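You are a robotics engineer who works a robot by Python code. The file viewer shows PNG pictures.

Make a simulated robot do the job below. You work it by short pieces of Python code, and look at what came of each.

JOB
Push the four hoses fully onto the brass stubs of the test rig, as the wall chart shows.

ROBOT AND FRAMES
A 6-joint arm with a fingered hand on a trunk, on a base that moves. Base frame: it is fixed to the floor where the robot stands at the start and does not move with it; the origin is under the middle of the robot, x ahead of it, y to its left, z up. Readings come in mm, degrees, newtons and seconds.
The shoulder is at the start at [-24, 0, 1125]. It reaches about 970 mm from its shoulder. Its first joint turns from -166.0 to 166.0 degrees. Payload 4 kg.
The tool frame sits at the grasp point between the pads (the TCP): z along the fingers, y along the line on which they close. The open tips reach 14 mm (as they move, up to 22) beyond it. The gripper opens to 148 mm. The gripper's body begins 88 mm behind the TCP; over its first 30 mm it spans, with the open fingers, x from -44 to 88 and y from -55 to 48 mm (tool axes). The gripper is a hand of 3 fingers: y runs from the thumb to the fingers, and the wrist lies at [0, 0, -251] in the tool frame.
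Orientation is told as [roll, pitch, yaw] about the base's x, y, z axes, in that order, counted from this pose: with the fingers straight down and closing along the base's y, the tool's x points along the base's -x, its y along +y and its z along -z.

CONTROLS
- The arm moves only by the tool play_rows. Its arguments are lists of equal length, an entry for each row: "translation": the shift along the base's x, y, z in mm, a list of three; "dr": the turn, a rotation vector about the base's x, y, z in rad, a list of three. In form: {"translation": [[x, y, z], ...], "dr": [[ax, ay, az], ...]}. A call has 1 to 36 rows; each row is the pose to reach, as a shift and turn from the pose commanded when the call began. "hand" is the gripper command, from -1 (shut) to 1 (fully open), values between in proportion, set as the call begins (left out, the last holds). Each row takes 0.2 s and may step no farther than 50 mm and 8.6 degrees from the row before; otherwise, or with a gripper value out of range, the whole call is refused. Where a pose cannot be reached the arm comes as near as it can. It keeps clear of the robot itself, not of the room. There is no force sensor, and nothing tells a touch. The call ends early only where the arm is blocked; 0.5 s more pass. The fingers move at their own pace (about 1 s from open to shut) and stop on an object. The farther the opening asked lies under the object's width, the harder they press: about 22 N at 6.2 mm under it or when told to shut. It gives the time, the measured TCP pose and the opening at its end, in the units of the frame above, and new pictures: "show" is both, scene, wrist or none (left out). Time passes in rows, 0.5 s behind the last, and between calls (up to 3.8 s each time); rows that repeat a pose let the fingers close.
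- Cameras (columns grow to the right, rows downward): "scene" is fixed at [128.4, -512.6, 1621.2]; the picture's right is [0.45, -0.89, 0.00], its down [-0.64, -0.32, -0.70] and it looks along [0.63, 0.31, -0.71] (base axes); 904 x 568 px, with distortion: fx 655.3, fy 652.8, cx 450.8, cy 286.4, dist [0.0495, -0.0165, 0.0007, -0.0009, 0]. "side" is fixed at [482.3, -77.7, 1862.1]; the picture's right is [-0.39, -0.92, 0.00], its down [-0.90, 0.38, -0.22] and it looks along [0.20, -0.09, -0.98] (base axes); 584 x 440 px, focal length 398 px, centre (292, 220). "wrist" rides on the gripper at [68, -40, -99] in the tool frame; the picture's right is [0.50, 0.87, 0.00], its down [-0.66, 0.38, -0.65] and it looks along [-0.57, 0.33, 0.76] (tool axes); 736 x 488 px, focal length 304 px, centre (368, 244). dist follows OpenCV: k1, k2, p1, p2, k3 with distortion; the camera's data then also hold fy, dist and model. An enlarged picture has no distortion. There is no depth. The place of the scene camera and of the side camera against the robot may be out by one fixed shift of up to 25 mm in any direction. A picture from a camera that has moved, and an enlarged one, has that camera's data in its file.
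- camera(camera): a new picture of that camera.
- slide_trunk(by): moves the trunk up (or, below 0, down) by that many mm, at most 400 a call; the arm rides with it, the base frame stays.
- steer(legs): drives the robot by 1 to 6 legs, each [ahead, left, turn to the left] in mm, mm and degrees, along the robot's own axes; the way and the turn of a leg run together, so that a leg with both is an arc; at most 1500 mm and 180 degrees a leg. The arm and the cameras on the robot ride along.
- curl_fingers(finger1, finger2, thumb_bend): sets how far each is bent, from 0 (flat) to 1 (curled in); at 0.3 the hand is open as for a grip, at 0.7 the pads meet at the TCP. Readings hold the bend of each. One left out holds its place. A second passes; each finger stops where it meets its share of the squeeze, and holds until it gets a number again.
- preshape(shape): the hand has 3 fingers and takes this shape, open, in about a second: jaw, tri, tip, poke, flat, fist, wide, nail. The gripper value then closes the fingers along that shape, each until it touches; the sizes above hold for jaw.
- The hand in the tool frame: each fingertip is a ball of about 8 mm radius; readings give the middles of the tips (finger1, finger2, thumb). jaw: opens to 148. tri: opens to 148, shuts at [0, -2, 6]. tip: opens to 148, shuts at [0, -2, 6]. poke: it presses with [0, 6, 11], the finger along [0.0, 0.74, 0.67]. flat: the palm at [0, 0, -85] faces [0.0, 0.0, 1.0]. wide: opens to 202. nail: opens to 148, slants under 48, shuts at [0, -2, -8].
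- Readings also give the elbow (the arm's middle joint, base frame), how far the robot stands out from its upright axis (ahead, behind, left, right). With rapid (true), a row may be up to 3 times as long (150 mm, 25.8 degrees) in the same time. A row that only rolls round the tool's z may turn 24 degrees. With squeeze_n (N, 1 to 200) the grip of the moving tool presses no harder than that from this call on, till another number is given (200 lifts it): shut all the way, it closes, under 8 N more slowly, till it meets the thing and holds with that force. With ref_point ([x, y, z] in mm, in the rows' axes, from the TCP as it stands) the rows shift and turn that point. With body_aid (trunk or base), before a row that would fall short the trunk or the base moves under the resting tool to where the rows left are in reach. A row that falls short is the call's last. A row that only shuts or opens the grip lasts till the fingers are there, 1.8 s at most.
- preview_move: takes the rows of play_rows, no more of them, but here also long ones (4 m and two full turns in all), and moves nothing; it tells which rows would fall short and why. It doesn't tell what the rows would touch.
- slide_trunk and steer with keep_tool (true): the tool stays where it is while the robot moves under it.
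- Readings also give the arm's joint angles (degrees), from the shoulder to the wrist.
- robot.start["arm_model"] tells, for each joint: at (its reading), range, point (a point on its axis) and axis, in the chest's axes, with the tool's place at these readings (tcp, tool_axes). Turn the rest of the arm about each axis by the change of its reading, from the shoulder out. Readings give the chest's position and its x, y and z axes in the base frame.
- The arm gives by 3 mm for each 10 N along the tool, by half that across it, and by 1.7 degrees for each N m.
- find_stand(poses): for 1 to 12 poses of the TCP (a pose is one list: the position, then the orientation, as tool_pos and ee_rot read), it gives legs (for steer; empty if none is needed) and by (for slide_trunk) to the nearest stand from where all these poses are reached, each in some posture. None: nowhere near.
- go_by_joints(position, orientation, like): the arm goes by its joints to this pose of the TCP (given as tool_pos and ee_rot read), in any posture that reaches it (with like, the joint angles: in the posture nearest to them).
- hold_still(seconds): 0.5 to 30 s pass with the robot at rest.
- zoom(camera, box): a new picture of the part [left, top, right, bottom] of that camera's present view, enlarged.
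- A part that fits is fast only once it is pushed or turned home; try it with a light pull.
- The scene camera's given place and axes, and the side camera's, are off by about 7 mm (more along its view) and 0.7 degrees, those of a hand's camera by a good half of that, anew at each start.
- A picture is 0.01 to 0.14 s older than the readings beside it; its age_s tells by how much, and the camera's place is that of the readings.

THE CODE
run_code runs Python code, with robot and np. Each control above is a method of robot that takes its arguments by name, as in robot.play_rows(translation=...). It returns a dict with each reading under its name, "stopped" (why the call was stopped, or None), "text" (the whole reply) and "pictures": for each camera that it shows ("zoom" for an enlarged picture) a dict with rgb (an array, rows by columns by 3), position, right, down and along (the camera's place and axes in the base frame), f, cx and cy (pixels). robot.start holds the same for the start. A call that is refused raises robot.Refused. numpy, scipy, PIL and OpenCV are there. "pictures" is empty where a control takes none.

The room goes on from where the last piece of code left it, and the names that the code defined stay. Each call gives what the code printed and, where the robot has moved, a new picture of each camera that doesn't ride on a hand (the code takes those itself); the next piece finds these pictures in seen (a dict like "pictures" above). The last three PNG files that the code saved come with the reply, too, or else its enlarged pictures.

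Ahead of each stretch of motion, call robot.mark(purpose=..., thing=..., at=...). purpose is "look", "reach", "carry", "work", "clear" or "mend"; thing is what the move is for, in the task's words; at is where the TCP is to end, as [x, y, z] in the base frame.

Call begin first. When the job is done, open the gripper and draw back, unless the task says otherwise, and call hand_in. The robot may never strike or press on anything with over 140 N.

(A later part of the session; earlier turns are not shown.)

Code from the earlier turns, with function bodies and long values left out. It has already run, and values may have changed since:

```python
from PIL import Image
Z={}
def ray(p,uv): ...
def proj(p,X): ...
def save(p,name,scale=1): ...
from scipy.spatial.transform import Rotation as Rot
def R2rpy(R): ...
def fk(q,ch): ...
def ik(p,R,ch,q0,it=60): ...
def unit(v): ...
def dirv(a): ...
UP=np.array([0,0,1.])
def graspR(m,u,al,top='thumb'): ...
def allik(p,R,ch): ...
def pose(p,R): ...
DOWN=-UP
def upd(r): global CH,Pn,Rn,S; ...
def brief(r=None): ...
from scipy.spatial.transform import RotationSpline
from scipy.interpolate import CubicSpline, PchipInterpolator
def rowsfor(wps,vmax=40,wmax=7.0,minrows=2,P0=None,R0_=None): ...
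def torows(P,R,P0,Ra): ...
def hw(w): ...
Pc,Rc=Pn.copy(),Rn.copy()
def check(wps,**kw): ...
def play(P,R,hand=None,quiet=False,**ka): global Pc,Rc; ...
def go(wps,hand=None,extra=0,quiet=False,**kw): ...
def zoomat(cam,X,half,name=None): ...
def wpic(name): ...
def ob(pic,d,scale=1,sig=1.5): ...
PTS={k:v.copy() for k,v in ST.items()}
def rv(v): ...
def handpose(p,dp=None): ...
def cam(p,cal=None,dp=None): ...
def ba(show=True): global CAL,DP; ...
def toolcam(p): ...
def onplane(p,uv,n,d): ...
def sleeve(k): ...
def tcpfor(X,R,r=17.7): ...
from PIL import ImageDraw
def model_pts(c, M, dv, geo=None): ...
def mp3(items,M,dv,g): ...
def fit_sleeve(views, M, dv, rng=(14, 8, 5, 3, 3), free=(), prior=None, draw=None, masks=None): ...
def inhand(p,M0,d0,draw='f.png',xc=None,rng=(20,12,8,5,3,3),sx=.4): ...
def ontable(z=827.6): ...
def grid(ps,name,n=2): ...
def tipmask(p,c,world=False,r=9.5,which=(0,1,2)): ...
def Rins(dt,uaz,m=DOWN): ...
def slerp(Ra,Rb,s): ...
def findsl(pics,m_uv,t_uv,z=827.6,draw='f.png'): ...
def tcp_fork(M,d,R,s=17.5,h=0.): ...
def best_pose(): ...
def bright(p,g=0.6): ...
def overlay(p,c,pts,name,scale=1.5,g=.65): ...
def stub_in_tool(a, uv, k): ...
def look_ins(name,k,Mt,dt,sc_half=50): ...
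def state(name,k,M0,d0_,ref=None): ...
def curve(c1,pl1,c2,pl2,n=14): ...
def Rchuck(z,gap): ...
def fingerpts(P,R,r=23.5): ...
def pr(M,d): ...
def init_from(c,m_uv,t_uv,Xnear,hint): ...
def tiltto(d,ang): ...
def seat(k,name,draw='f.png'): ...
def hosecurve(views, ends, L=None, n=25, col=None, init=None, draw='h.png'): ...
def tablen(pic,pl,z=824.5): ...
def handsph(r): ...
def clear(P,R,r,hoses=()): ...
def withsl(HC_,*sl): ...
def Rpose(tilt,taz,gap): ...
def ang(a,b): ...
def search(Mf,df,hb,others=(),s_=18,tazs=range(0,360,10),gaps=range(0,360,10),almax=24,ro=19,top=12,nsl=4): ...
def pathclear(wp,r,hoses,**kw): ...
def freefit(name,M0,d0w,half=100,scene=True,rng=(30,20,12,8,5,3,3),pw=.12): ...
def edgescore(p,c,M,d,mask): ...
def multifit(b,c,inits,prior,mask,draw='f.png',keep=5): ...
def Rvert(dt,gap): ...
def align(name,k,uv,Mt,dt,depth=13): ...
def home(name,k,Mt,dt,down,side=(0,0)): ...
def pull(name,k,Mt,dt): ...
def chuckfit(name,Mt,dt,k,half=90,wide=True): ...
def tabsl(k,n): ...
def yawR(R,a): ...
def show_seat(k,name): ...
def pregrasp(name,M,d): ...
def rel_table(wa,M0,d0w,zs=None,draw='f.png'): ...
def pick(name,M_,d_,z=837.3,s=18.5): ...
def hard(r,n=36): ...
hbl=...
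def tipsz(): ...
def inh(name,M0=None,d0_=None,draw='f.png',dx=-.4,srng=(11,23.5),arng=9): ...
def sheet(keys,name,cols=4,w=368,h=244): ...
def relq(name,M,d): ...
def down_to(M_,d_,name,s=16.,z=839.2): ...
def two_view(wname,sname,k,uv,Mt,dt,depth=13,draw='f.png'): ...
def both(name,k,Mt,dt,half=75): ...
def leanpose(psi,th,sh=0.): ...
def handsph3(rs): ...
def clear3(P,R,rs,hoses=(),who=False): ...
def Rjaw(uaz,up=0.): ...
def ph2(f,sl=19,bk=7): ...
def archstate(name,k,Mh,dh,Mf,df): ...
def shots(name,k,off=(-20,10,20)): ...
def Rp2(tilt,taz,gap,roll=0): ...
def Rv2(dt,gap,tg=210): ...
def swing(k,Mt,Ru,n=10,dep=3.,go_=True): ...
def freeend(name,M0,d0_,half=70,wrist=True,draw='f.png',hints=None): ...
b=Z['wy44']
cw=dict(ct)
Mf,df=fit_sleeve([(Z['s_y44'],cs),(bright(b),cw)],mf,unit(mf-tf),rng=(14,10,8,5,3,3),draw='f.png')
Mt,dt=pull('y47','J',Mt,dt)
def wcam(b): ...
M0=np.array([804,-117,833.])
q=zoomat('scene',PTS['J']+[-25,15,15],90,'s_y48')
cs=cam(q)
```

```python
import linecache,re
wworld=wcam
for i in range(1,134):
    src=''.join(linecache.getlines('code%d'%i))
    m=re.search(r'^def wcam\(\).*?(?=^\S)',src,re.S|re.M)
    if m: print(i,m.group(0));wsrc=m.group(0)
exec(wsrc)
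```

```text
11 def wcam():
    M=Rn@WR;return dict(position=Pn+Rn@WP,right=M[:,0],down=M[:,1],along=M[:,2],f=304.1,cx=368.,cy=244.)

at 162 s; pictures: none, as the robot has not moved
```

```python
b=zoomat('wrist',M0+[-3,2,22],110,'wy48');cw=wworld(b)
save(bright(b,.8),'b.png')
Mf,df=fit_sleeve([(q,cs),(bright(b),cw)],M0,unit([.17,-.1,-1]),rng=(30,24,14,10,8,5,3,3),draw='f.png');print('free',Mf,df.round(2).tolist())
r=robot.camera(camera='wrist');wf=r['pictures']['wrist'];Image.fromarray(np.array(bright(wf,.8)['rgb']).astype(np.uint8)).resize((1472,976),Image.LANCZOS).save('c.png')
```

```text
fit inliers 153/176 {}
free [ 804.8 -117.   834.6] [0.12, -0.12, -0.99]
at 162 s; pictures: b.png, f.png, c.png
```

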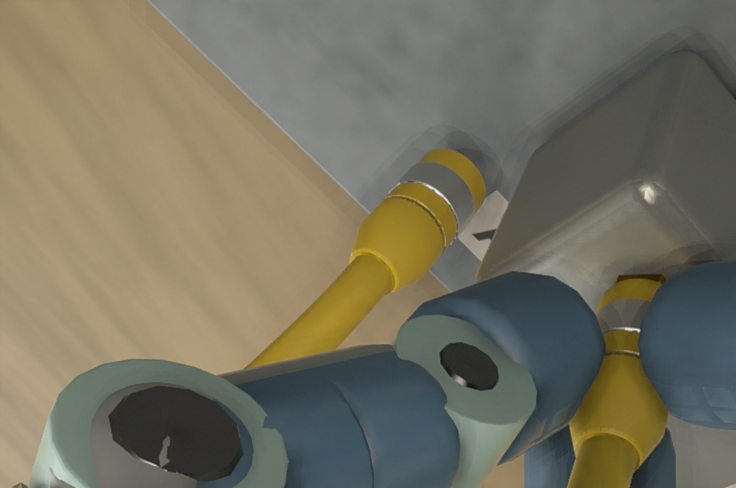

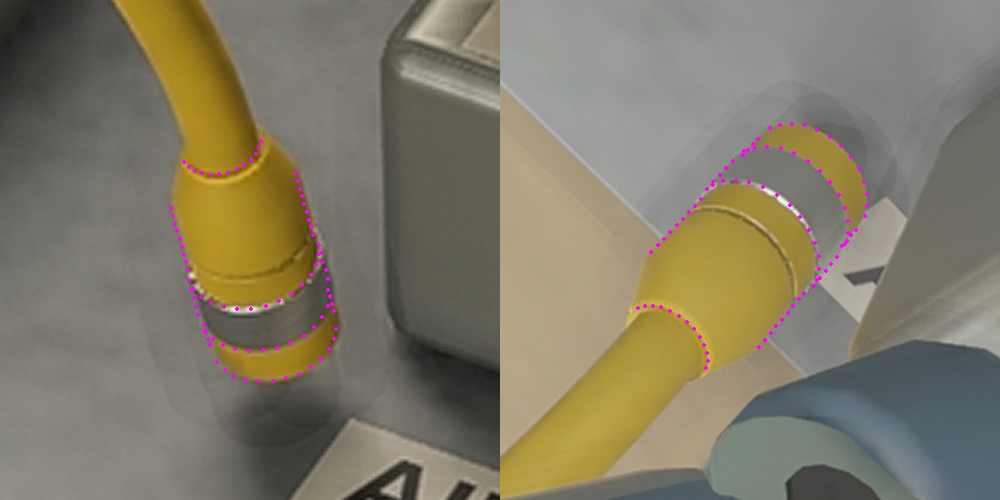

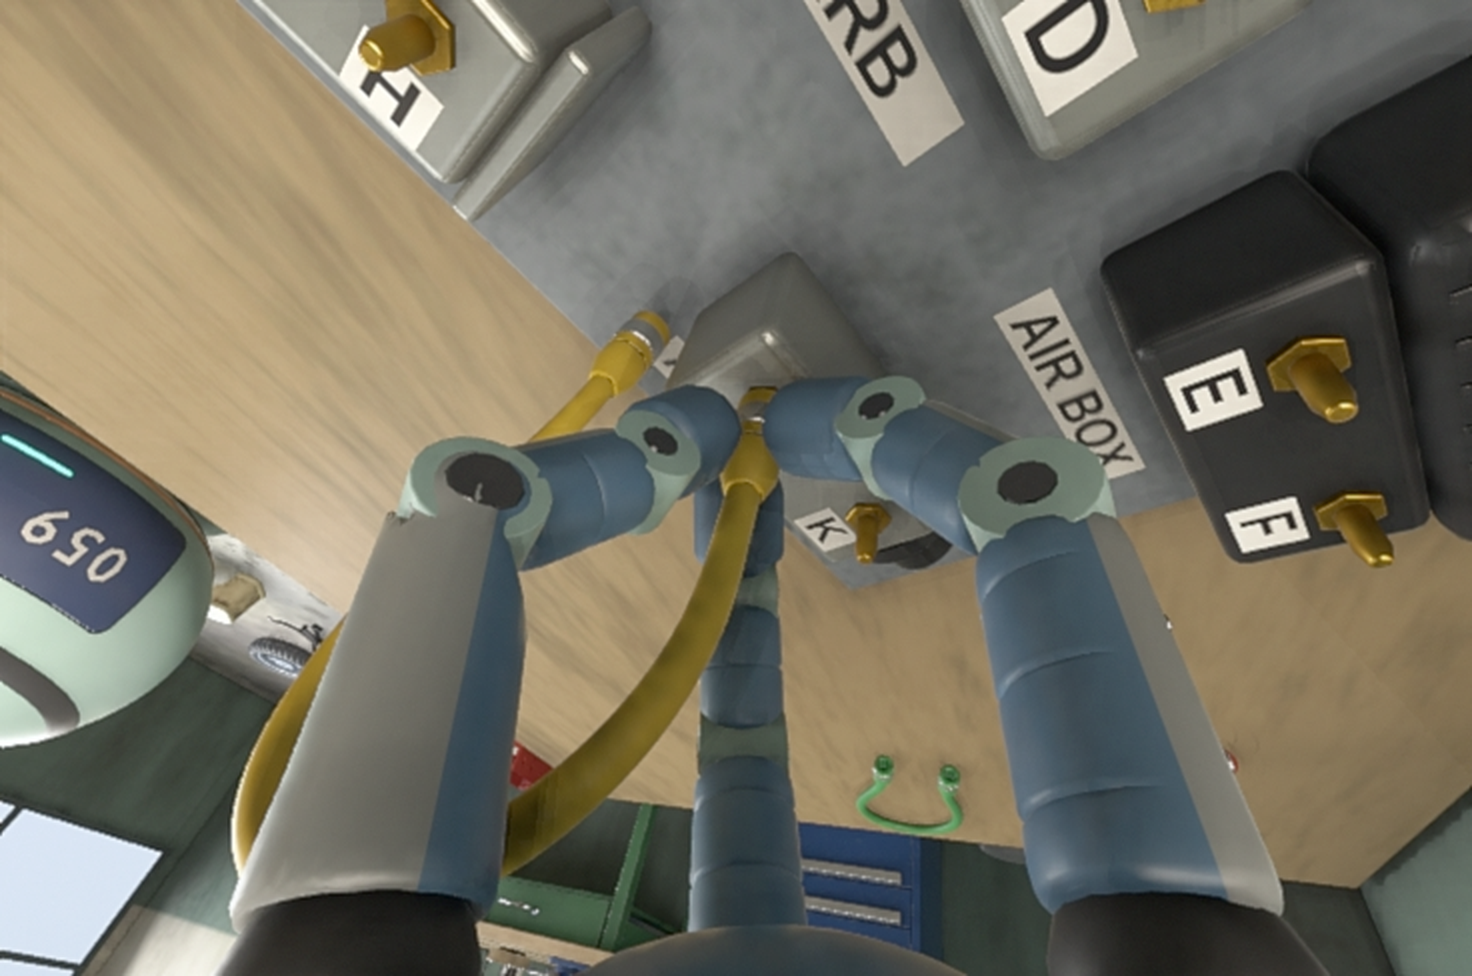

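```python
wfc=dict(wcam());wfc['position']=wfc['position']+best_pose()-Pn
MJ=PTS['J']-12.6*UP
init=np.array([MJ+37*UP,[836,-135,930],[826,-128,965],[795,-110,965],[776,-100,925],[790,-108,885],Mf-37*df])
HC=hosecurve([(cs,[(569,200),(567,140),(555,85),(528,47),(485,37),(440,52),(405,95),(388,160),(392,220),(412,265),(440,305)]),(wfc,np.array([(738,510),(715,580),(690,650),(640,730),(580,800),(530,840),(275,750),(255,820),(560,420)])/2)],(MJ+27*UP,DOWN,Mf-27*df,df),L=228,init=init)
print(HC[::2].round(0).astype(int).tolist())
hyb=withsl(HC,(MJ,DOWN),(Mf,df))
search(Mf,df,hyb,others=[hbl],s_=17,tazs=range(90,221,10),gaps=range(280,371,10),ro=19,top=14,almax=26)
```

```text
len 228 cost 7.8
[[838, -138, 896], [840, -138, 909], [840, -138, 924], [840, -135, 940], [837, -130, 955], [832, -123, 966], [822, -115, 972], [810, -107, 970], [797, -103, 960], [787, -102, 944], [782, -104, 927], [783, -108, 912], [788, -111, 899], [794, -112, 885], [799, -113, 872]]
(2.3, 26, 210, 330, 25, [7.4, 3.0, 80.2], [5.8, 2.8, 80.2])
(2.3, 34, 130, 320, 24, [6.9, 2.7, 33.6], [6.0, 3.0, 33.6])
(2.3, 34, 150, 320, 25, [6.4, 2.7, 41.9], [5.7, 3.0, 41.9])
(2.3, 34, 160, 320, 25, [5.7, 2.9, 48.5], [5.4, 2.8, 48.5])
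(2.2, 34, 140, 330, 24, [4.8, 2.6, 51.7], [6.9, 2.6, 53.3])
(2.2, 34, 160, 330, 25, [6.9, 2.7, 61.1], [7.6, 3.2, 61.1])
(2.0, 34, 160, 340, 25, [6.7, 2.6, 60.3], [7.7, 3.6, 63.8])
(1.5, 22, 220, 330, 23, [7.7, 1.7, 75.4], [5.6, 1.7, 75.4])
(1.5, 34, 120, 310, 25, [4.2, 2.7, 13.9], [3.9, 3.3, 13.9])
(1.5, 34, 130, 310, 24, [4.0, 2.1, 16.9], [3.9, 2.1, 16.9])
(1.5, 34, 150, 330, 25, [6.7, 2.0, 56.9], [7.9, 2.0, 56.9])
(1.1, 26, 200, 320, 23, [4.5, 1.9, 68.0], [3.4, 1.9, 68.0])
(1.1, 30, 180, 350, 24, [3.6, 1.5, 66.3], [5.5, 1.5, 69.9])
(1.0, 34, 140, 310, 24, [3.5, 2.5, 22.4], [3.8, 2.5, 22.4])
at 162 s; pictures: none, as the robot has not moved
```

```python
Rk=Rpose(33,136,322);pk=Mf-17*df-Rk@[0,0,6];print(pk,R2rpy(Rk),ang(Rk[:,2],df),ik(pk,Rk,CH,[-8,35,0,110,-80,20,100]))
RH=Rpose(17,140,320);pH=PTS['H']+[0,0,4]-RH@[0,0,6];print(ik(pH,RH,CH,[-8,35,0,110,-40,20,60]),clear(pH,RH,11.5,[hbl]))
pre=pk+Rk@[0,-14,-14];print(pre)
from scipy.optimize import minimize
def optpath(wps0,fin,r,hoses,margin=7,n=24,skip=2,it=400,wr=1.):
    # shift and turn the inner waypoints so that the hand keeps its distance on a short way
    k=len(wps0)
    def un(x): return [(w[0]+x[6*i:6*i+3],rv(x[6*i+3:6*i+6]/150)@w[1]) for i,w in enumerate(wps0)]+list(fin)
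    def cost(x):
        wp=un(x);Ps=np.array([Pc]+[w[0] for w in wp]);Rs=[Rc]+[w[1] for w in wp]
        seg=np.array([np.hypot(np.linalg.norm(Ps[i+1]-Ps[i]),wr*130*Rot.from_matrix(Rs[i+1]@Rs[i].T).magnitude()) for i in range(len(wp))]);c=np.r_[0,np.cumsum(seg)]
        s=np.linspace(0,c[-1],n+1)[skip:];P=PchipInterpolator(c,Ps)(s);R=RotationSpline(c,Rot.from_matrix(np.array(Rs)))(s).as_matrix()
        cl=np.array([clear(p,rr,r,hoses) for p,rr in zip(P,R)])
        return c[-1]*.1+(np.maximum(margin-cl,0)**2).sum()*.5
    s=minimize(cost,np.zeros(6*k),method='L-BFGS-B',options=dict(maxiter=60,maxfun=it*6,eps=.3));print('cost',cost(np.zeros(6*k)),s.fun);return un(s.x)
Rm=Rpose(4,150,296)
wp=optpath([(Pc+[1,0,35],slerp(Rc,Rm,.4)),(np.array([812,-122,945.]),Rm),(np.array([775,-98,915.]),Rpose(22,138,312))],[(pre,Rk)],32,[hbl,hyb])
for w in wp:print(w[0],R2rpy(w[1]))
check(wp,vmax=28,wmax=7);pathclear(wp,32,[hbl,hyb],vmax=28,wmax=7)
print([np.round(clear(pre+(pk-pre)*f,Rk,19,[hbl,hyb]),1).tolist() for f in np.linspace(0,1,6)])
```

```text
[ 800.4 -112.8  856.4] [  32.8   -3.9 -128. ] 23.271816444982143 (array([ -12.1,   35.8,    0. ,  114.3, -103.7,   21.2,  129. ]), np.float64(0.005433976898776986))
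(array([-15.3,  35.1,   0. ,  98.7, -26.5,  27.5,  58.4]), np.float64(0.001392208941399642)) [np.float64(-2.3847450279489086), np.float64(4.312797499044786)]
[ 785.3 -100.7  860.5]
cost 137.92881269712348 42.66151840196258
[ 828.7 -123.9  898.9] [  -0.4   -5.3 -155.4]
[ 821.6 -116.5  898. ] [   5.1   -1.3 -152.7]
[ 802.9 -116.9  892.3] [  23.4   -0.1 -140.2]
[ 785.3 -100.7  860.5] [  32.8   -3.9 -128. ]
rows 10 min [ -13.4   32.    61.7 -106.1   19.9   53.9    0. ] max [ -3.5  51.7 117.6  -2.3  70.6 132.8   0.1] end [ -13.4   34.1  117.6 -106.1   22.2  132.8    0. ] maxstep [ 1.5  5.6 11.1 25.3 11.7 21.1  0.1]
[[11 13 14 14 14 15 17 17  8  0]
 [56 46 33 26 22 20 25 37 48 45]
 [ 8  9  8  7  7  8 10 11 15 14]]
[[1.5, 49.2, 5.1], [3.3, 50.0, 3.2], [5.3, 48.0, 2.0], [7.0, 44.5, 1.6], [7.9, 41.1, 2.3], [7.1, 37.7, 1.0]]
at 162 s; pictures: none, as the robot has not moved
```

```python
pre=pk+Rk@[0,-8,-22]
wp=[(Pc+[-1,1,6],Rc),(wp[0][0]+[0,0,3],wp[0][1]),(wp[2][0]+[0,0,3],wp[2][1]),(pre,Rk)]
check(wp,vmax=22,wmax=6);pathclear(wp,31,[hbl,hyb],vmax=22,wmax=6)
print([np.round(clear(pre+(pk-pre)*f,Rk,19,[hbl,hyb]),1).tolist() for f in np.linspace(0,1,6)])
P_,R_=rowsfor(wp,P0=Pc,R0_=Rc,vmax=22,wmax=6);ok=min(min(clear(p,r,31,[hbl,hyb])) for p,r in zip(P_,R_))>2.5
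if ok:
    robot.mark(purpose='reach',thing='free end of the yellow hose',at=[float(x) for x in pk])
    go(wp,hand=hw(46),vmax=22,wmax=6)
    seat('J','s_y49',draw='b.png')
    Mt,dt=freefit('y49',Mf,df)
```

```text
rows 12 min [ -13.5   31.5   57.7 -102.9   20.1   53.7    0. ] max [ -3.2  53.6 117.7  -1.8  74.8 129.5   0.2] end [ -13.5   32.8  117.7 -102.9   21.9  129.5    0. ] maxstep [ 1.2  6.2 11.5 20.8 11.7 17.3  0.2]
[[12 13 14 14 14 14 15 17 21 21 11  5]
 [62 56 43 35 28 25 23 23 30 42 48 44]
 [10 10  9  8  7  5  4  6 12 15 12 11]]
[[8.7, 48.8, 3.2], [7.9, 49.5, 2.8], [7.9, 47.6, 3.3], [8.7, 44.1, 2.6], [9.4, 40.8, 2.6], [7.1, 37.7, 1.0]]
t 164.6 stop None pos [787.2, -99.4, 870.9] rot [32.7, -3.9, -128.0] w 45.8 bend [0.57, 0.58, 0.57] 
 tips [[27.0, 15.2, 5.8], [-27.7, 15.3, 5.8], [0.0, -31.1, 5.9]] q [-13.6, 32.7, 0.0, 118.0, -103.2, 21.8, 129.9] base [276.1, 26.4, -19.0]
 meas-cmd [0.9 1.2 0.4] [ 0.1  0.1 -0. ] fk-cmd [-1.8  1.6 -0.6]
fit inliers 78/91 {}
J mouth-tip [  0.1  -0.3 -12.7] [0.021, -0.022, -1.0]
fit inliers 78/88 {}
tool M [ 0.2  3.1 44. ] d [0.05, -0.36, 0.93] world [ 805.3 -117.1  835.1] [0.14, -0.13, -0.98] at tips [-1.7 18.   6. ] s 40.8
at 165 s; pictures: scene, side, b.png, f.png, a.png
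```

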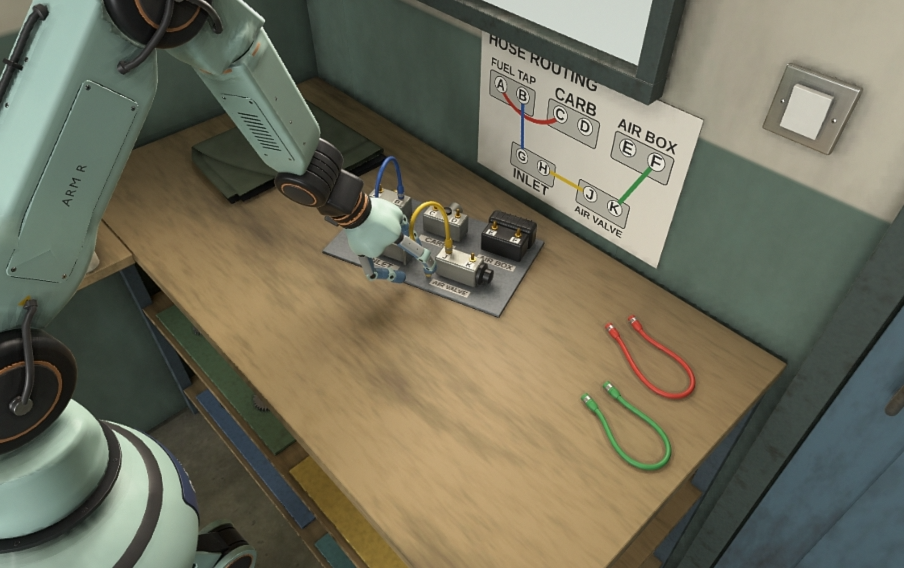

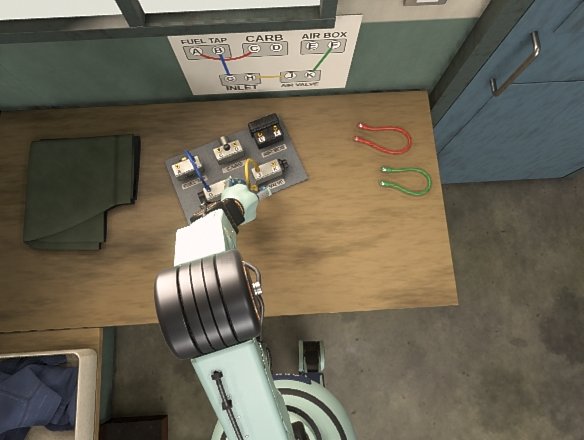

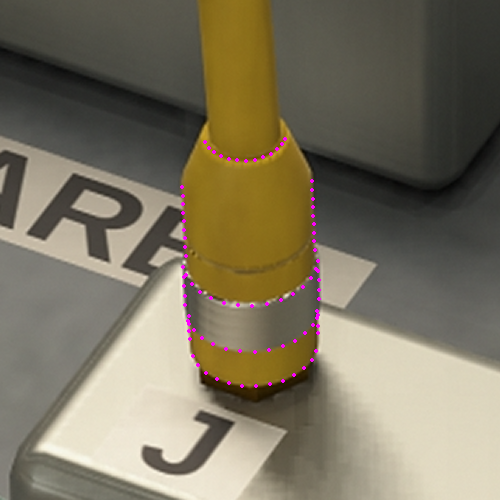

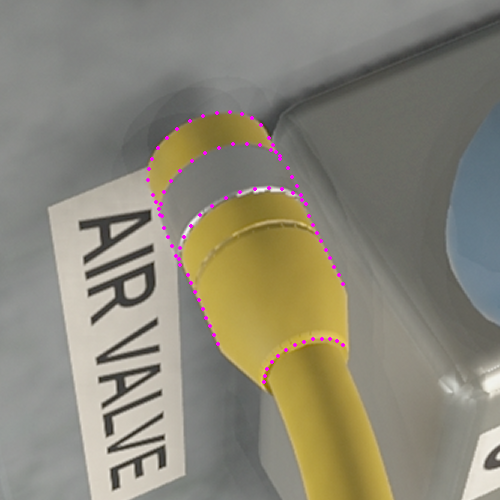

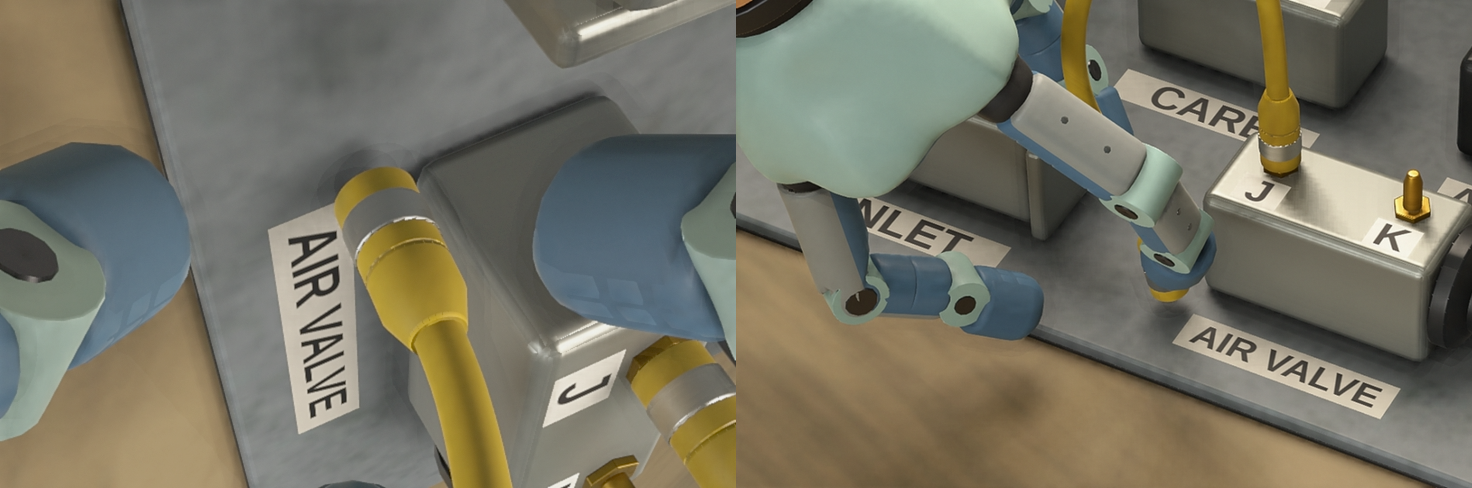

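```python
def chuck_free(name,Mt,dt,k,s=17,op=22):
    p=Pc+Rn@(Mt-s*dt-[0,.3,6]);print('to',p,np.round(clear(p,Rc,8+op/2,[hbl]),1))
    n=max(3,int(np.ceil(np.linalg.norm(p-Pc)/7))+1);fs=(1-np.cos(np.pi*np.arange(1,n+1)/n))/2
    play([Pc+(p-Pc)*f for f in fs],[Rc]*n,hand=hw(op),squeeze_n=14,quiet=True)
    Z['w'+name+'o']=zoomat('wrist',Pn+Rn@[0,0,14],90,'w'+name+'o')
    play([p]*2,[Rc]*2,hand=-1,squeeze_n=14)
    r=chuckfit(name,s*dt+[0,.3,6],dt,k);grid([bright(Z['w'+name+'o'],.8),bright(Z['w'+name],.8)],'b.png');return r
Mt,dt=chuck_free('y50',Mt,dt,'J')
```

```text
to [ 800.8 -113.8  856.8] [ 6.7 37.1]
t 167.6 stop None pos [801.3, -114.8, 857.8] rot [32.7, -3.9, -128.0] w 1.6 bend [0.68, 0.68, 0.7] 
 tips [[10.2, 4.4, 7.0], [-9.9, 6.0, 7.2], [0.1, -9.1, 5.8]] q [-11.9, 35.6, 0.0, 114.5, -103.7, 20.9, 128.9] base [276.1, 26.4, -19.0]
 meas-cmd [ 0.5 -1.   1. ] [ 0.1  0.1 -0. ] fk-cmd [-1.9  0.1  0.6]
scores [406, 405, 359, 356, 353]
fit inliers 32/42 {}
M [ 2.  -6.2 27.4] d [0.089, -0.31, 0.946] world dir [0.212, -0.136, -0.968] s 21.9 mouth-stub [-30.6  17.7 -50.1]
at 168 s; pictures: scene, side, f.png, a.png, b.png
```

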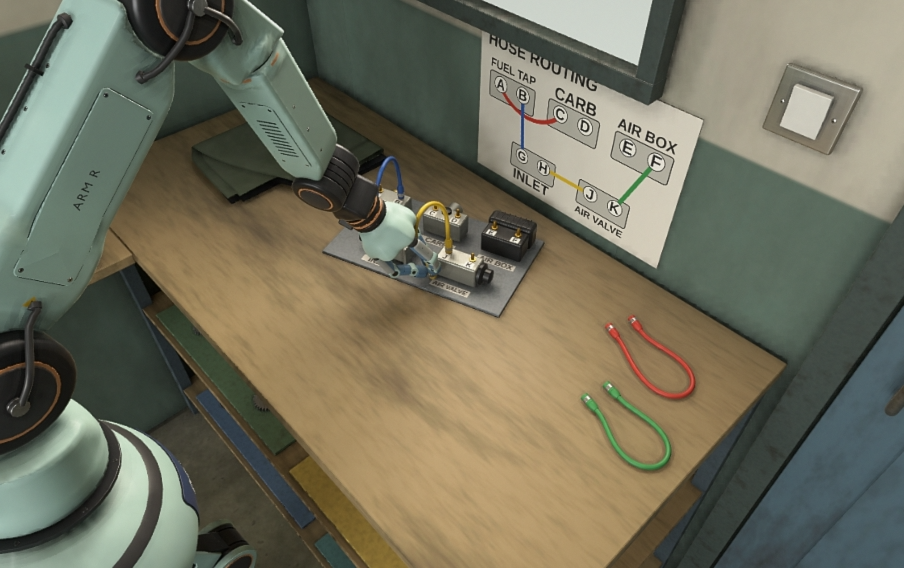

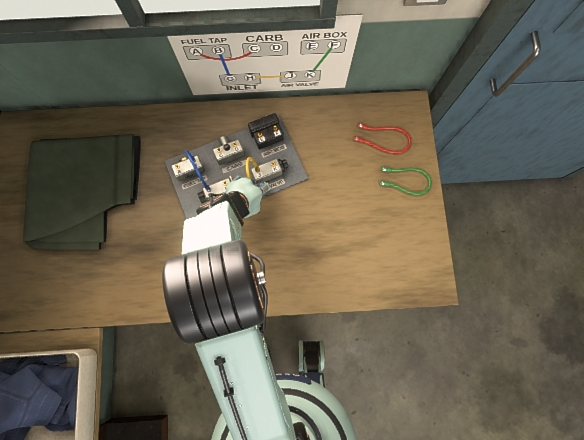

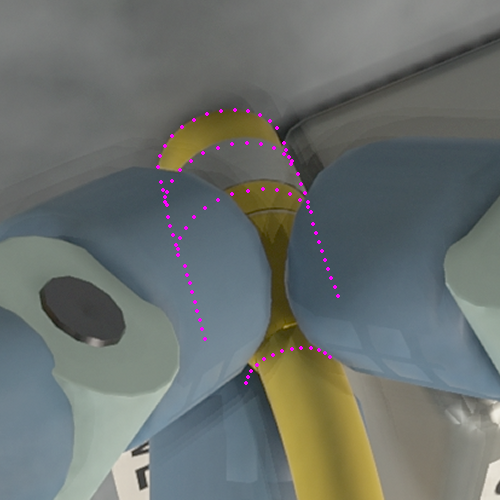

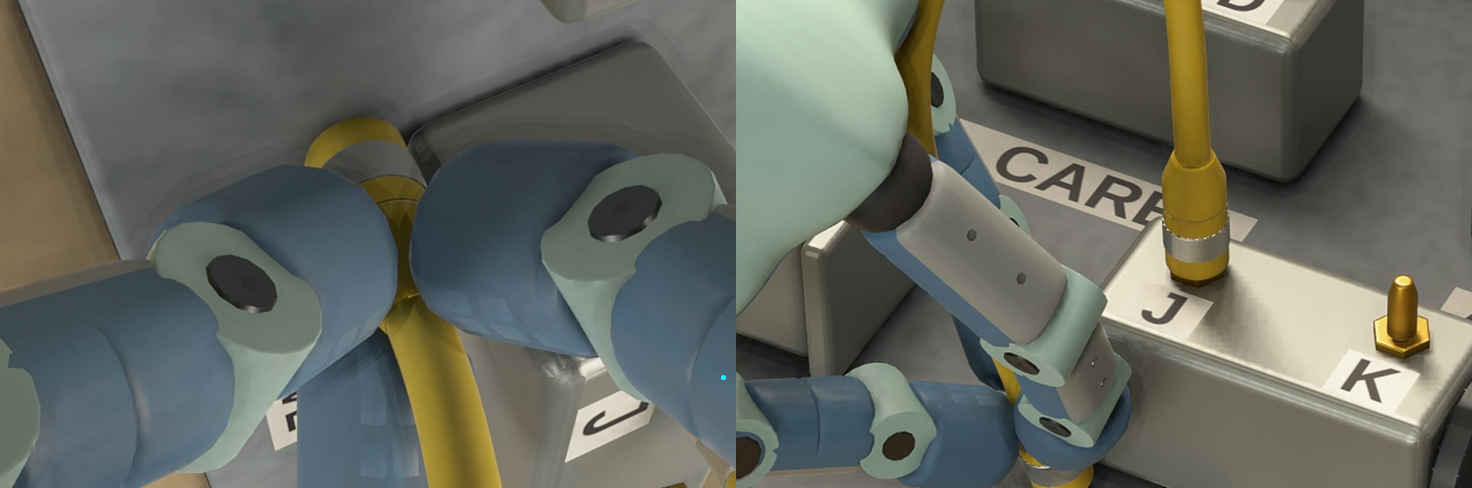

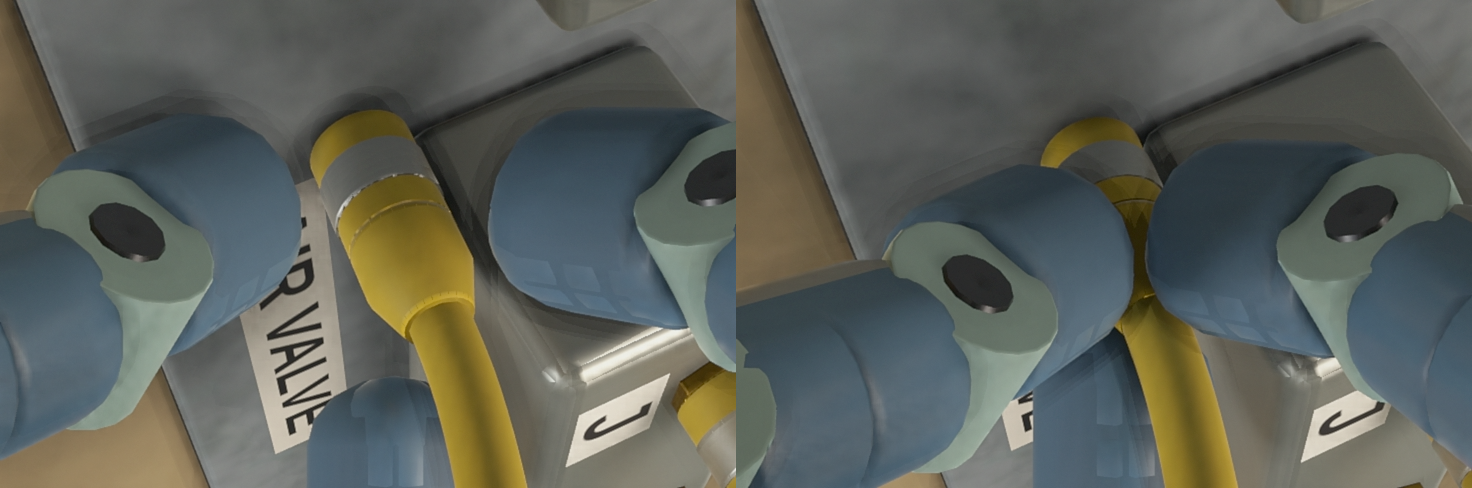

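```python
RH=Rvert(dt,316);pH=PTS['H']+[0,0,9]-RH@Mt;print(pH,R2rpy(RH))
wp=[(Pc+[-4,4,26],slerp(Rc,RH,.2)),(np.array([808,-88,915.]),slerp(Rc,RH,.65)),(pH+[-6,-8,8],RH),(pH,RH)]
check(wp,vmax=18,wmax=6);pathclear(wp,11.5,[hbl],vmax=18,wmax=6);print(clear(pH-[0,0,22],RH,11.5,[hbl]))
P_,R_=rowsfor(wp,P0=Pc,R0_=Rc,vmax=18,wmax=6);print(np.array([p+r@Mt for p,r in zip(P_,R_)]).round(0).tolist())
```

```text
[836.1 -45.5 918.2] [  18.1   -5.1 -135.7]
rows 9 min [-18.2  30.2  94.8 -99.3  20.2  66.5   0. ] max [-12.   34.9 114.2 -30.8  38.1 124.7   0.2] end [-18.2  34.4  94.8 -31.1  38.   67.6   0. ] maxstep [ 1.4  1.9  4.4 17.6  4.9 15.7  0.2]
[[ 6 10 21 27 28 32 29 25 20]
 [37 39 43 42 43 33 19 11  7]]
[np.float64(0.422013278112054), np.float64(0.42486203559521263)]
[[807.0, -119.0, 836.0], [804.0, -117.0, 848.0], [804.0, -112.0, 863.0], [807.0, -102.0, 879.0], [813.0, -90.0, 888.0], [820.0, -75.0, 895.0], [829.0, -59.0, 898.0], [835.0, -51.0, 895.0], [838.0, -48.0, 890.0]]
at 168 s; pictures: none, as the robot has not moved
```

```python
best=[]
for g in range(290,351,5):
    R=Rvert(dt,g);p=PTS['H']-13*UP-R@Mt;q,e=ik(p,R,CH,[-18,34,0,95,-31,38,67]);c=clear(p,R,11.5,[hbl]);print(g,np.round(c,1),q.round(0))
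```

```text
290 [ 1.  -1.6] [-19.  41.   0.  86. -29.  49.  91.]
295 [0.8 1.8] [-19.  40.   0.  88. -30.  46.  87.]
300 [0.6 5.4] [-19.  39.   0.  90. -31.  44.  83.]
305 [0.5 7.4] [-19.  38.   0.  91. -32.  41.  79.]
310 [0.4 4. ] [-19.  38.   0.  93. -32.  39.  75.]
315 [0.4 1. ] [-18.  37.   0.  95. -33.  36.  70.]
320 [ 0.4 -1.4] [-18.  36.   0.  96. -33.  34.  66.]
325 [ 0.5 -2.8] [-17.  35.   0.  97. -33.  32.  61.]
330 [ 0.6 -2.7] [-17.  35.   0.  99. -32.  29.  55.]
335 [ 0.8 -1.3] [-16.  34.   0. 100. -31.  27.  49.]
340 [ 1.  -2.3] [-15.  34.   0. 101. -30.  25.  43.]
345 [ 1.2 -5.4] [-15.  33.   0. 102. -28.  23.  35.]
350 [ 1.4 -7.6] [-14.  33.   0. 102. -24.  21.  27.]
at 168 s; pictures: none, as the robot has not moved
```

```python
RH=Rvert(dt,304);pH=PTS['H']+[0,0,7]-RH@Mt
wp=[(Pc+[-4,4,26],slerp(Rc,RH,.2)),(np.array([808,-88,915.]),slerp(Rc,RH,.65)),(pH+[-6,-8,8],RH),(pH,RH)]
pathclear(wp,11.5,[hbl],vmax=18,wmax=6)
robot.mark(purpose='carry',thing='free end of the yellow hose to stub H',at=[float(x) for x in pH])
go(wp,vmax=17,wmax=6)
Mt,dt=chuckfit('y51',Mt,dt,'H',wide=False)
```

```text
[[ 6  9 21 26 27 31 27 23 18]
 [36 37 37 34 36 38 22 12  7]]
t 169.8 stop None pos [836.1, -44.8, 914.4] rot [18.2, -5.0, -147.6] w 1.2 bend [0.68, 0.69, 0.7] 
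 tips [[10.4, 3.6, 7.0], [-8.6, 3.7, 7.0], [-0.3, -7.5, 6.0]] q [-19.0, 36.4, 0.0, 91.6, -30.5, 43.1, 78.9] base [276.1, 26.4, -19.0]
 meas-cmd [-0.5  0.4 -1.8] [ 0.  -0.1  0.1] fk-cmd [-2.3  1.  -2. ]
scores [455, 420, 420, 342, 303]
fit inliers 39/45 {}
M [ 1.2 -5.5 27.5] d [-0.035, -0.288, 0.957] world dir [-0.09, -0.086, -0.992] s 21.8 mouth-stub [-1.7 -0.3  5.2]
at 170 s; pictures: scene, side, f.png, a.png
```

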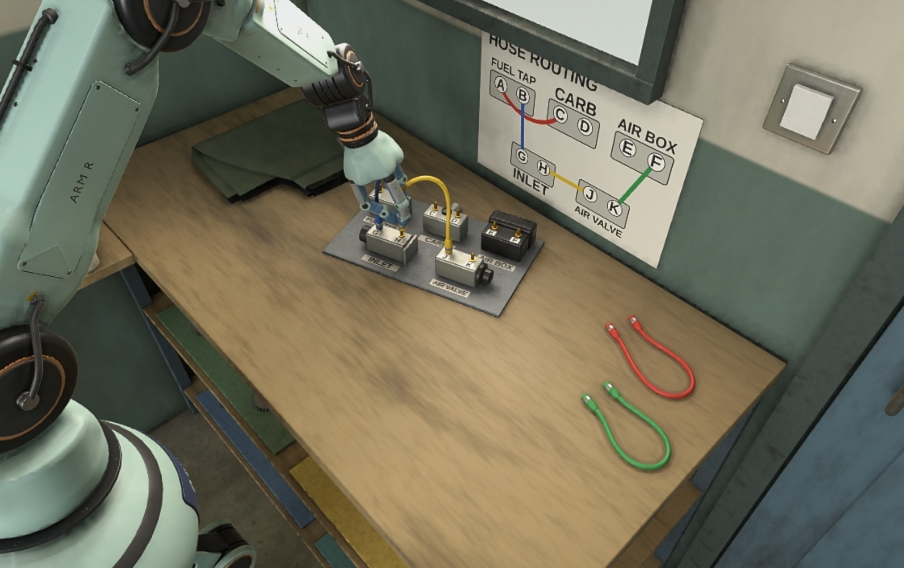

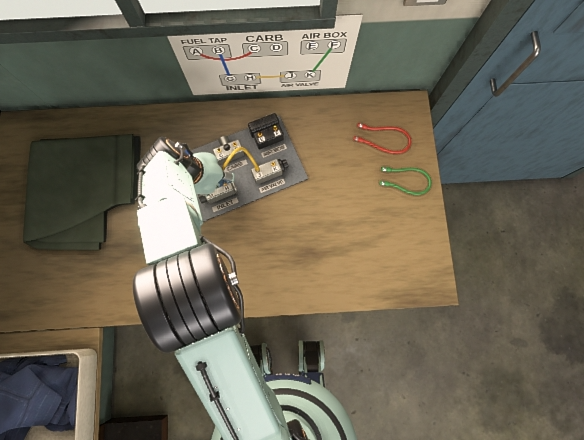

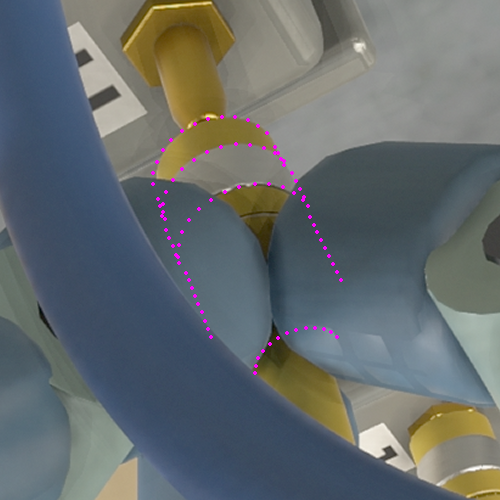

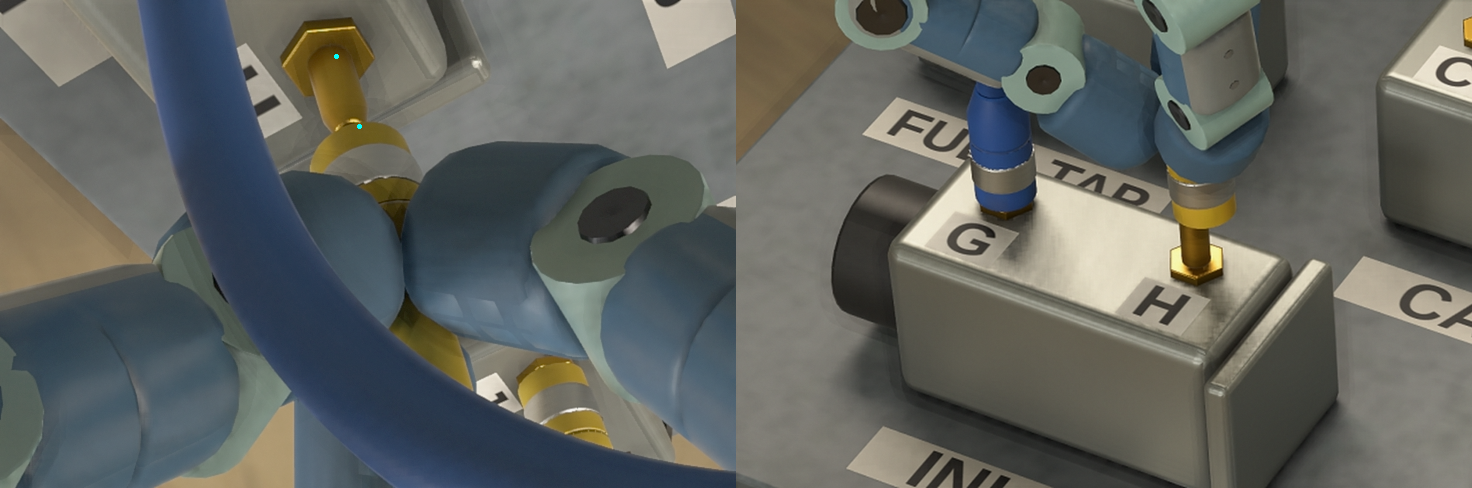

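```python
def two_view(wname,sname,k,uv,Mt,dt,depth=13,draw='f.png',rng=(16,12,8,5,3,3),smask=None):
    b=Z[wname];ct=toolcam(b);o,v=ray(ct,uv);P0=best_pose();X=Rn.T@(PTS[k]-depth*UP-P0);X2=o+v*((X-o)@v)
    P=P0+Rn@(X-X2);print('pose fix',P-P0)
    cw=dict(ct);cw['position']=P+Rn@ct['position']
    for a in('right','down','along'):cw[a]=Rn@ct[a]
    q=Z[sname];cq=cam(q);tips=P+b['tips']@Rn.T;ppm=cq['f']/((tips[0]-cq['position'])@cq['along']);tu=proj(cq,tips)
    near=[t for t,X in zip(tu,tips) if (X-tips.mean(0))@cq['along']<3]
    sm=lambda uv:np.any([np.linalg.norm(uv-t,axis=1)<9*ppm for t in near],0)
    M,d=fit_sleeve([(bright(b),cw),(q,cq)],P+Rn@Mt,Rn@dt,rng=rng,masks=[tipmask(b,ct,which=(0,2),r=9),sm],draw=draw)
    print('mouth-stub',M-PTS[k],d.round(3).tolist(),'tool',Rn.T@(M-P),(Rn.T@d).round(3).tolist());return M-PTS[k],d,Rn.T@(M-P),Rn.T@d
D,dw,Mt2,dt2=two_view('wy51','s_y51','H',(329,61),Mt,dt)
```

```text
pose fix [ 1.1 -0.  -0.2]
fit inliers 46/57 {}
mouth-stub [-0.6 -0.8  4.8] [-0.089, -0.097, -0.991] tool [ 1.  -5.2 27.9] [-0.04, -0.279, 0.959]
at 170 s; pictures: f.png
```

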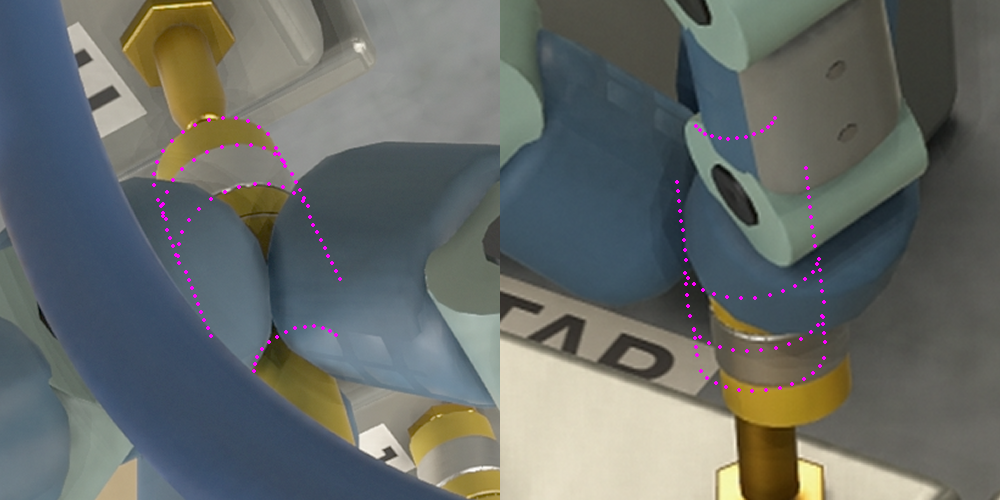

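```python
ct=toolcam(Z['wy51']);v=unit(Mt2-ct['position'])
for t in(2,3.5,5):
    D,dw,Mt3,dt3=two_view('wy51','s_y51','H',(329,61),Mt2+t*v,dt2,rng=(12,8,5,3,3),draw='f%d.png'%t)
```

```text
pose fix [ 1.1 -0.  -0.2]
fit inliers 79/89 {}
mouth-stub [-1.1 -3.5  1.8] [-0.08, -0.077, -0.994] tool [-0.6 -4.3 31.5] [-0.022, -0.291, 0.956]
pose fix [ 1.1 -0.  -0.2]
fit inliers 79/90 {}
mouth-stub [-1.1 -3.5  1.8] [-0.081, -0.077, -0.994] tool [-0.6 -4.3 31.5] [-0.022, -0.292, 0.956]
pose fix [ 1.1 -0.  -0.2]
fit inliers 81/90 {}
mouth-stub [-1.1 -3.5  1.8] [-0.08, -0.076, -0.994] tool [-0.6 -4.3 31.5] [-0.021, -0.292, 0.956]
at 170 s; pictures: f2.png, f3.png, f5.png
```

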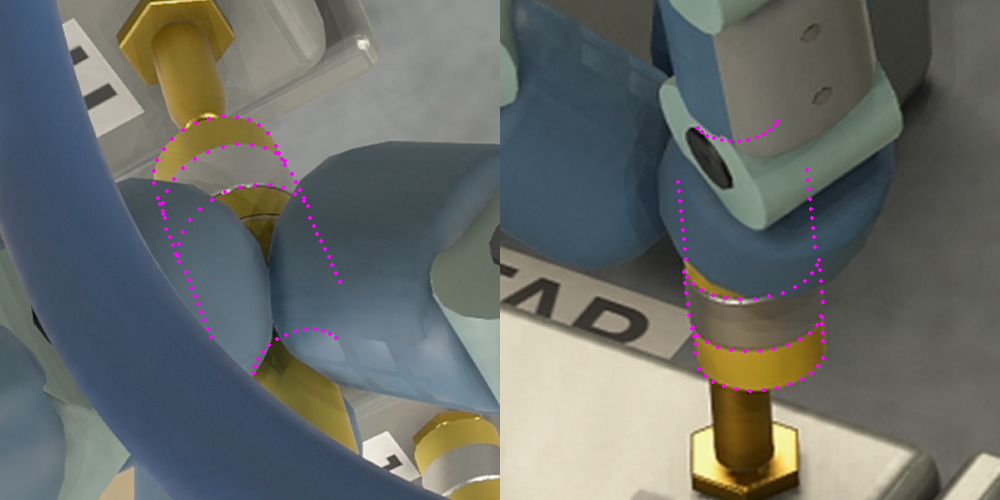

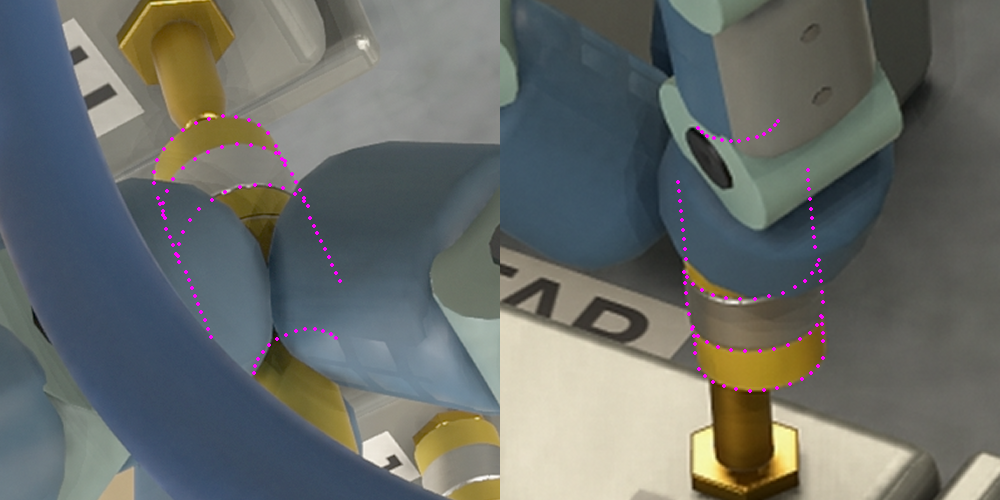

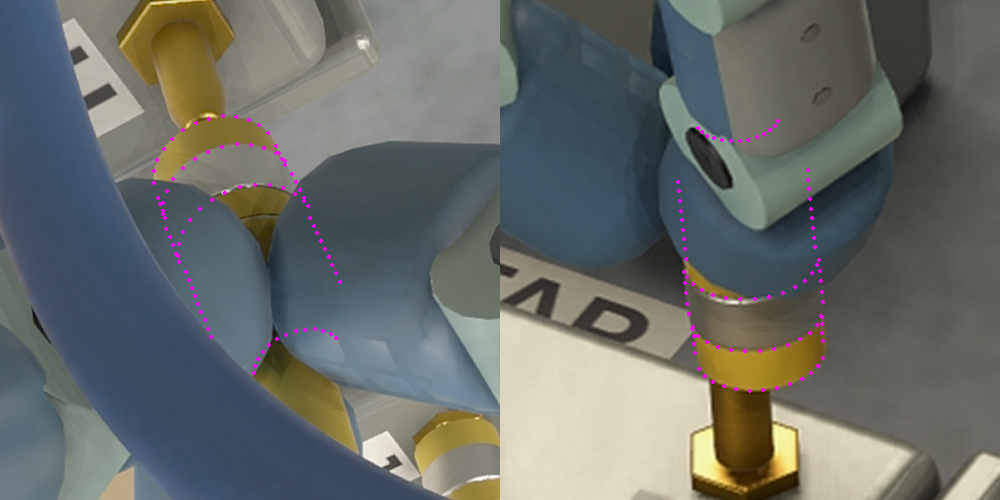

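```python
def aim(D,dw,Mt_,f=.9):
    dR=rv(np.cross(dw,DOWN)*f);R=dR@Rc
    return Pc-D+Rn@Mt_-dR@Rn@Mt_,R
p0,Ra=aim(D,dw,Mt3);print(p0-Pc,clear(p0-[0,0,14],Ra,10,[hbl]))
robot.mark(purpose='work',thing='yellow hose on stub H',at=[float(x) for x in p0-[0,0,13]])
play([(Pc+p0)/2+[0,0,2],p0+[0,0,2.5],p0+[0,0,1.5],p0-[0,0,1],p0-[0,0,3.5],p0-[0,0,5]],[slerp(Rc,Ra,.5)]+[Ra]*5)
Mt,dt=Mt3,dt3
def look2(name,k,half=90):
    b=zoomat('wrist',Pn+Rn@[0,0,16],half,'w'+name);q=zoomat('scene',PTS[k]+[0,0,8],45,'s_'+name)
    b2=bright(b,.75);im=Image.fromarray(b2['rgb']);dr=ImageDraw.Draw(im)
    us=proj(toolcam(b),Rn.T@(PTS[k]-best_pose())+np.outer([0,13],Rn.T@DOWN))
    for u in us:dr.ellipse([u[0]-2,u[1]-2,u[0]+2,u[1]+2],fill='cyan')
    b2['rgb']=np.array(im);grid([b2,dict(rgb=np.array(Image.fromarray(np.array(q['rgb']).astype(np.uint8)).resize((773,488),Image.LANCZOS)))],'a.png');return us[1]
uv=look2('y52','H');print(uv)
D,dw,Mt3,dt3=two_view('wy52','s_y52','H',uv,Mt,dt)
```

```text
[-1.1  1.4 -1.6] [np.float64(4.6784263226730705), np.float64(8.558480143844257)]
t 171.5 stop None pos [836.0, -44.1, 910.5] rot [17.0, 0.6, -147.7] w 1.7 bend [0.68, 0.68, 0.69] 
 tips [[10.4, 3.6, 7.0], [-9.8, 4.9, 7.3], [-0.3, -7.5, 6.0]] q [-17.3, 34.6, 0.0, 95.8, -28.4, 35.4, 78.0] base [276.1, 26.4, -19.0]
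 meas-cmd [ 0.5 -0.2  0.8] [ 0.1 -0.1 -0.1] fk-cmd [-1.6 -0.1 -0.4]
[337.4 119.6]
pose fix [ 0. -0.  0.]
fit inliers 54/67 {}
mouth-stub [-0.5 -0.6 -2.7] [-0.019, 0.001, -1.0] tool [-0.7 -4.6 31.4] [-0.026, -0.303, 0.953]
at 171 s; pictures: scene, side, a.png, f.png
```

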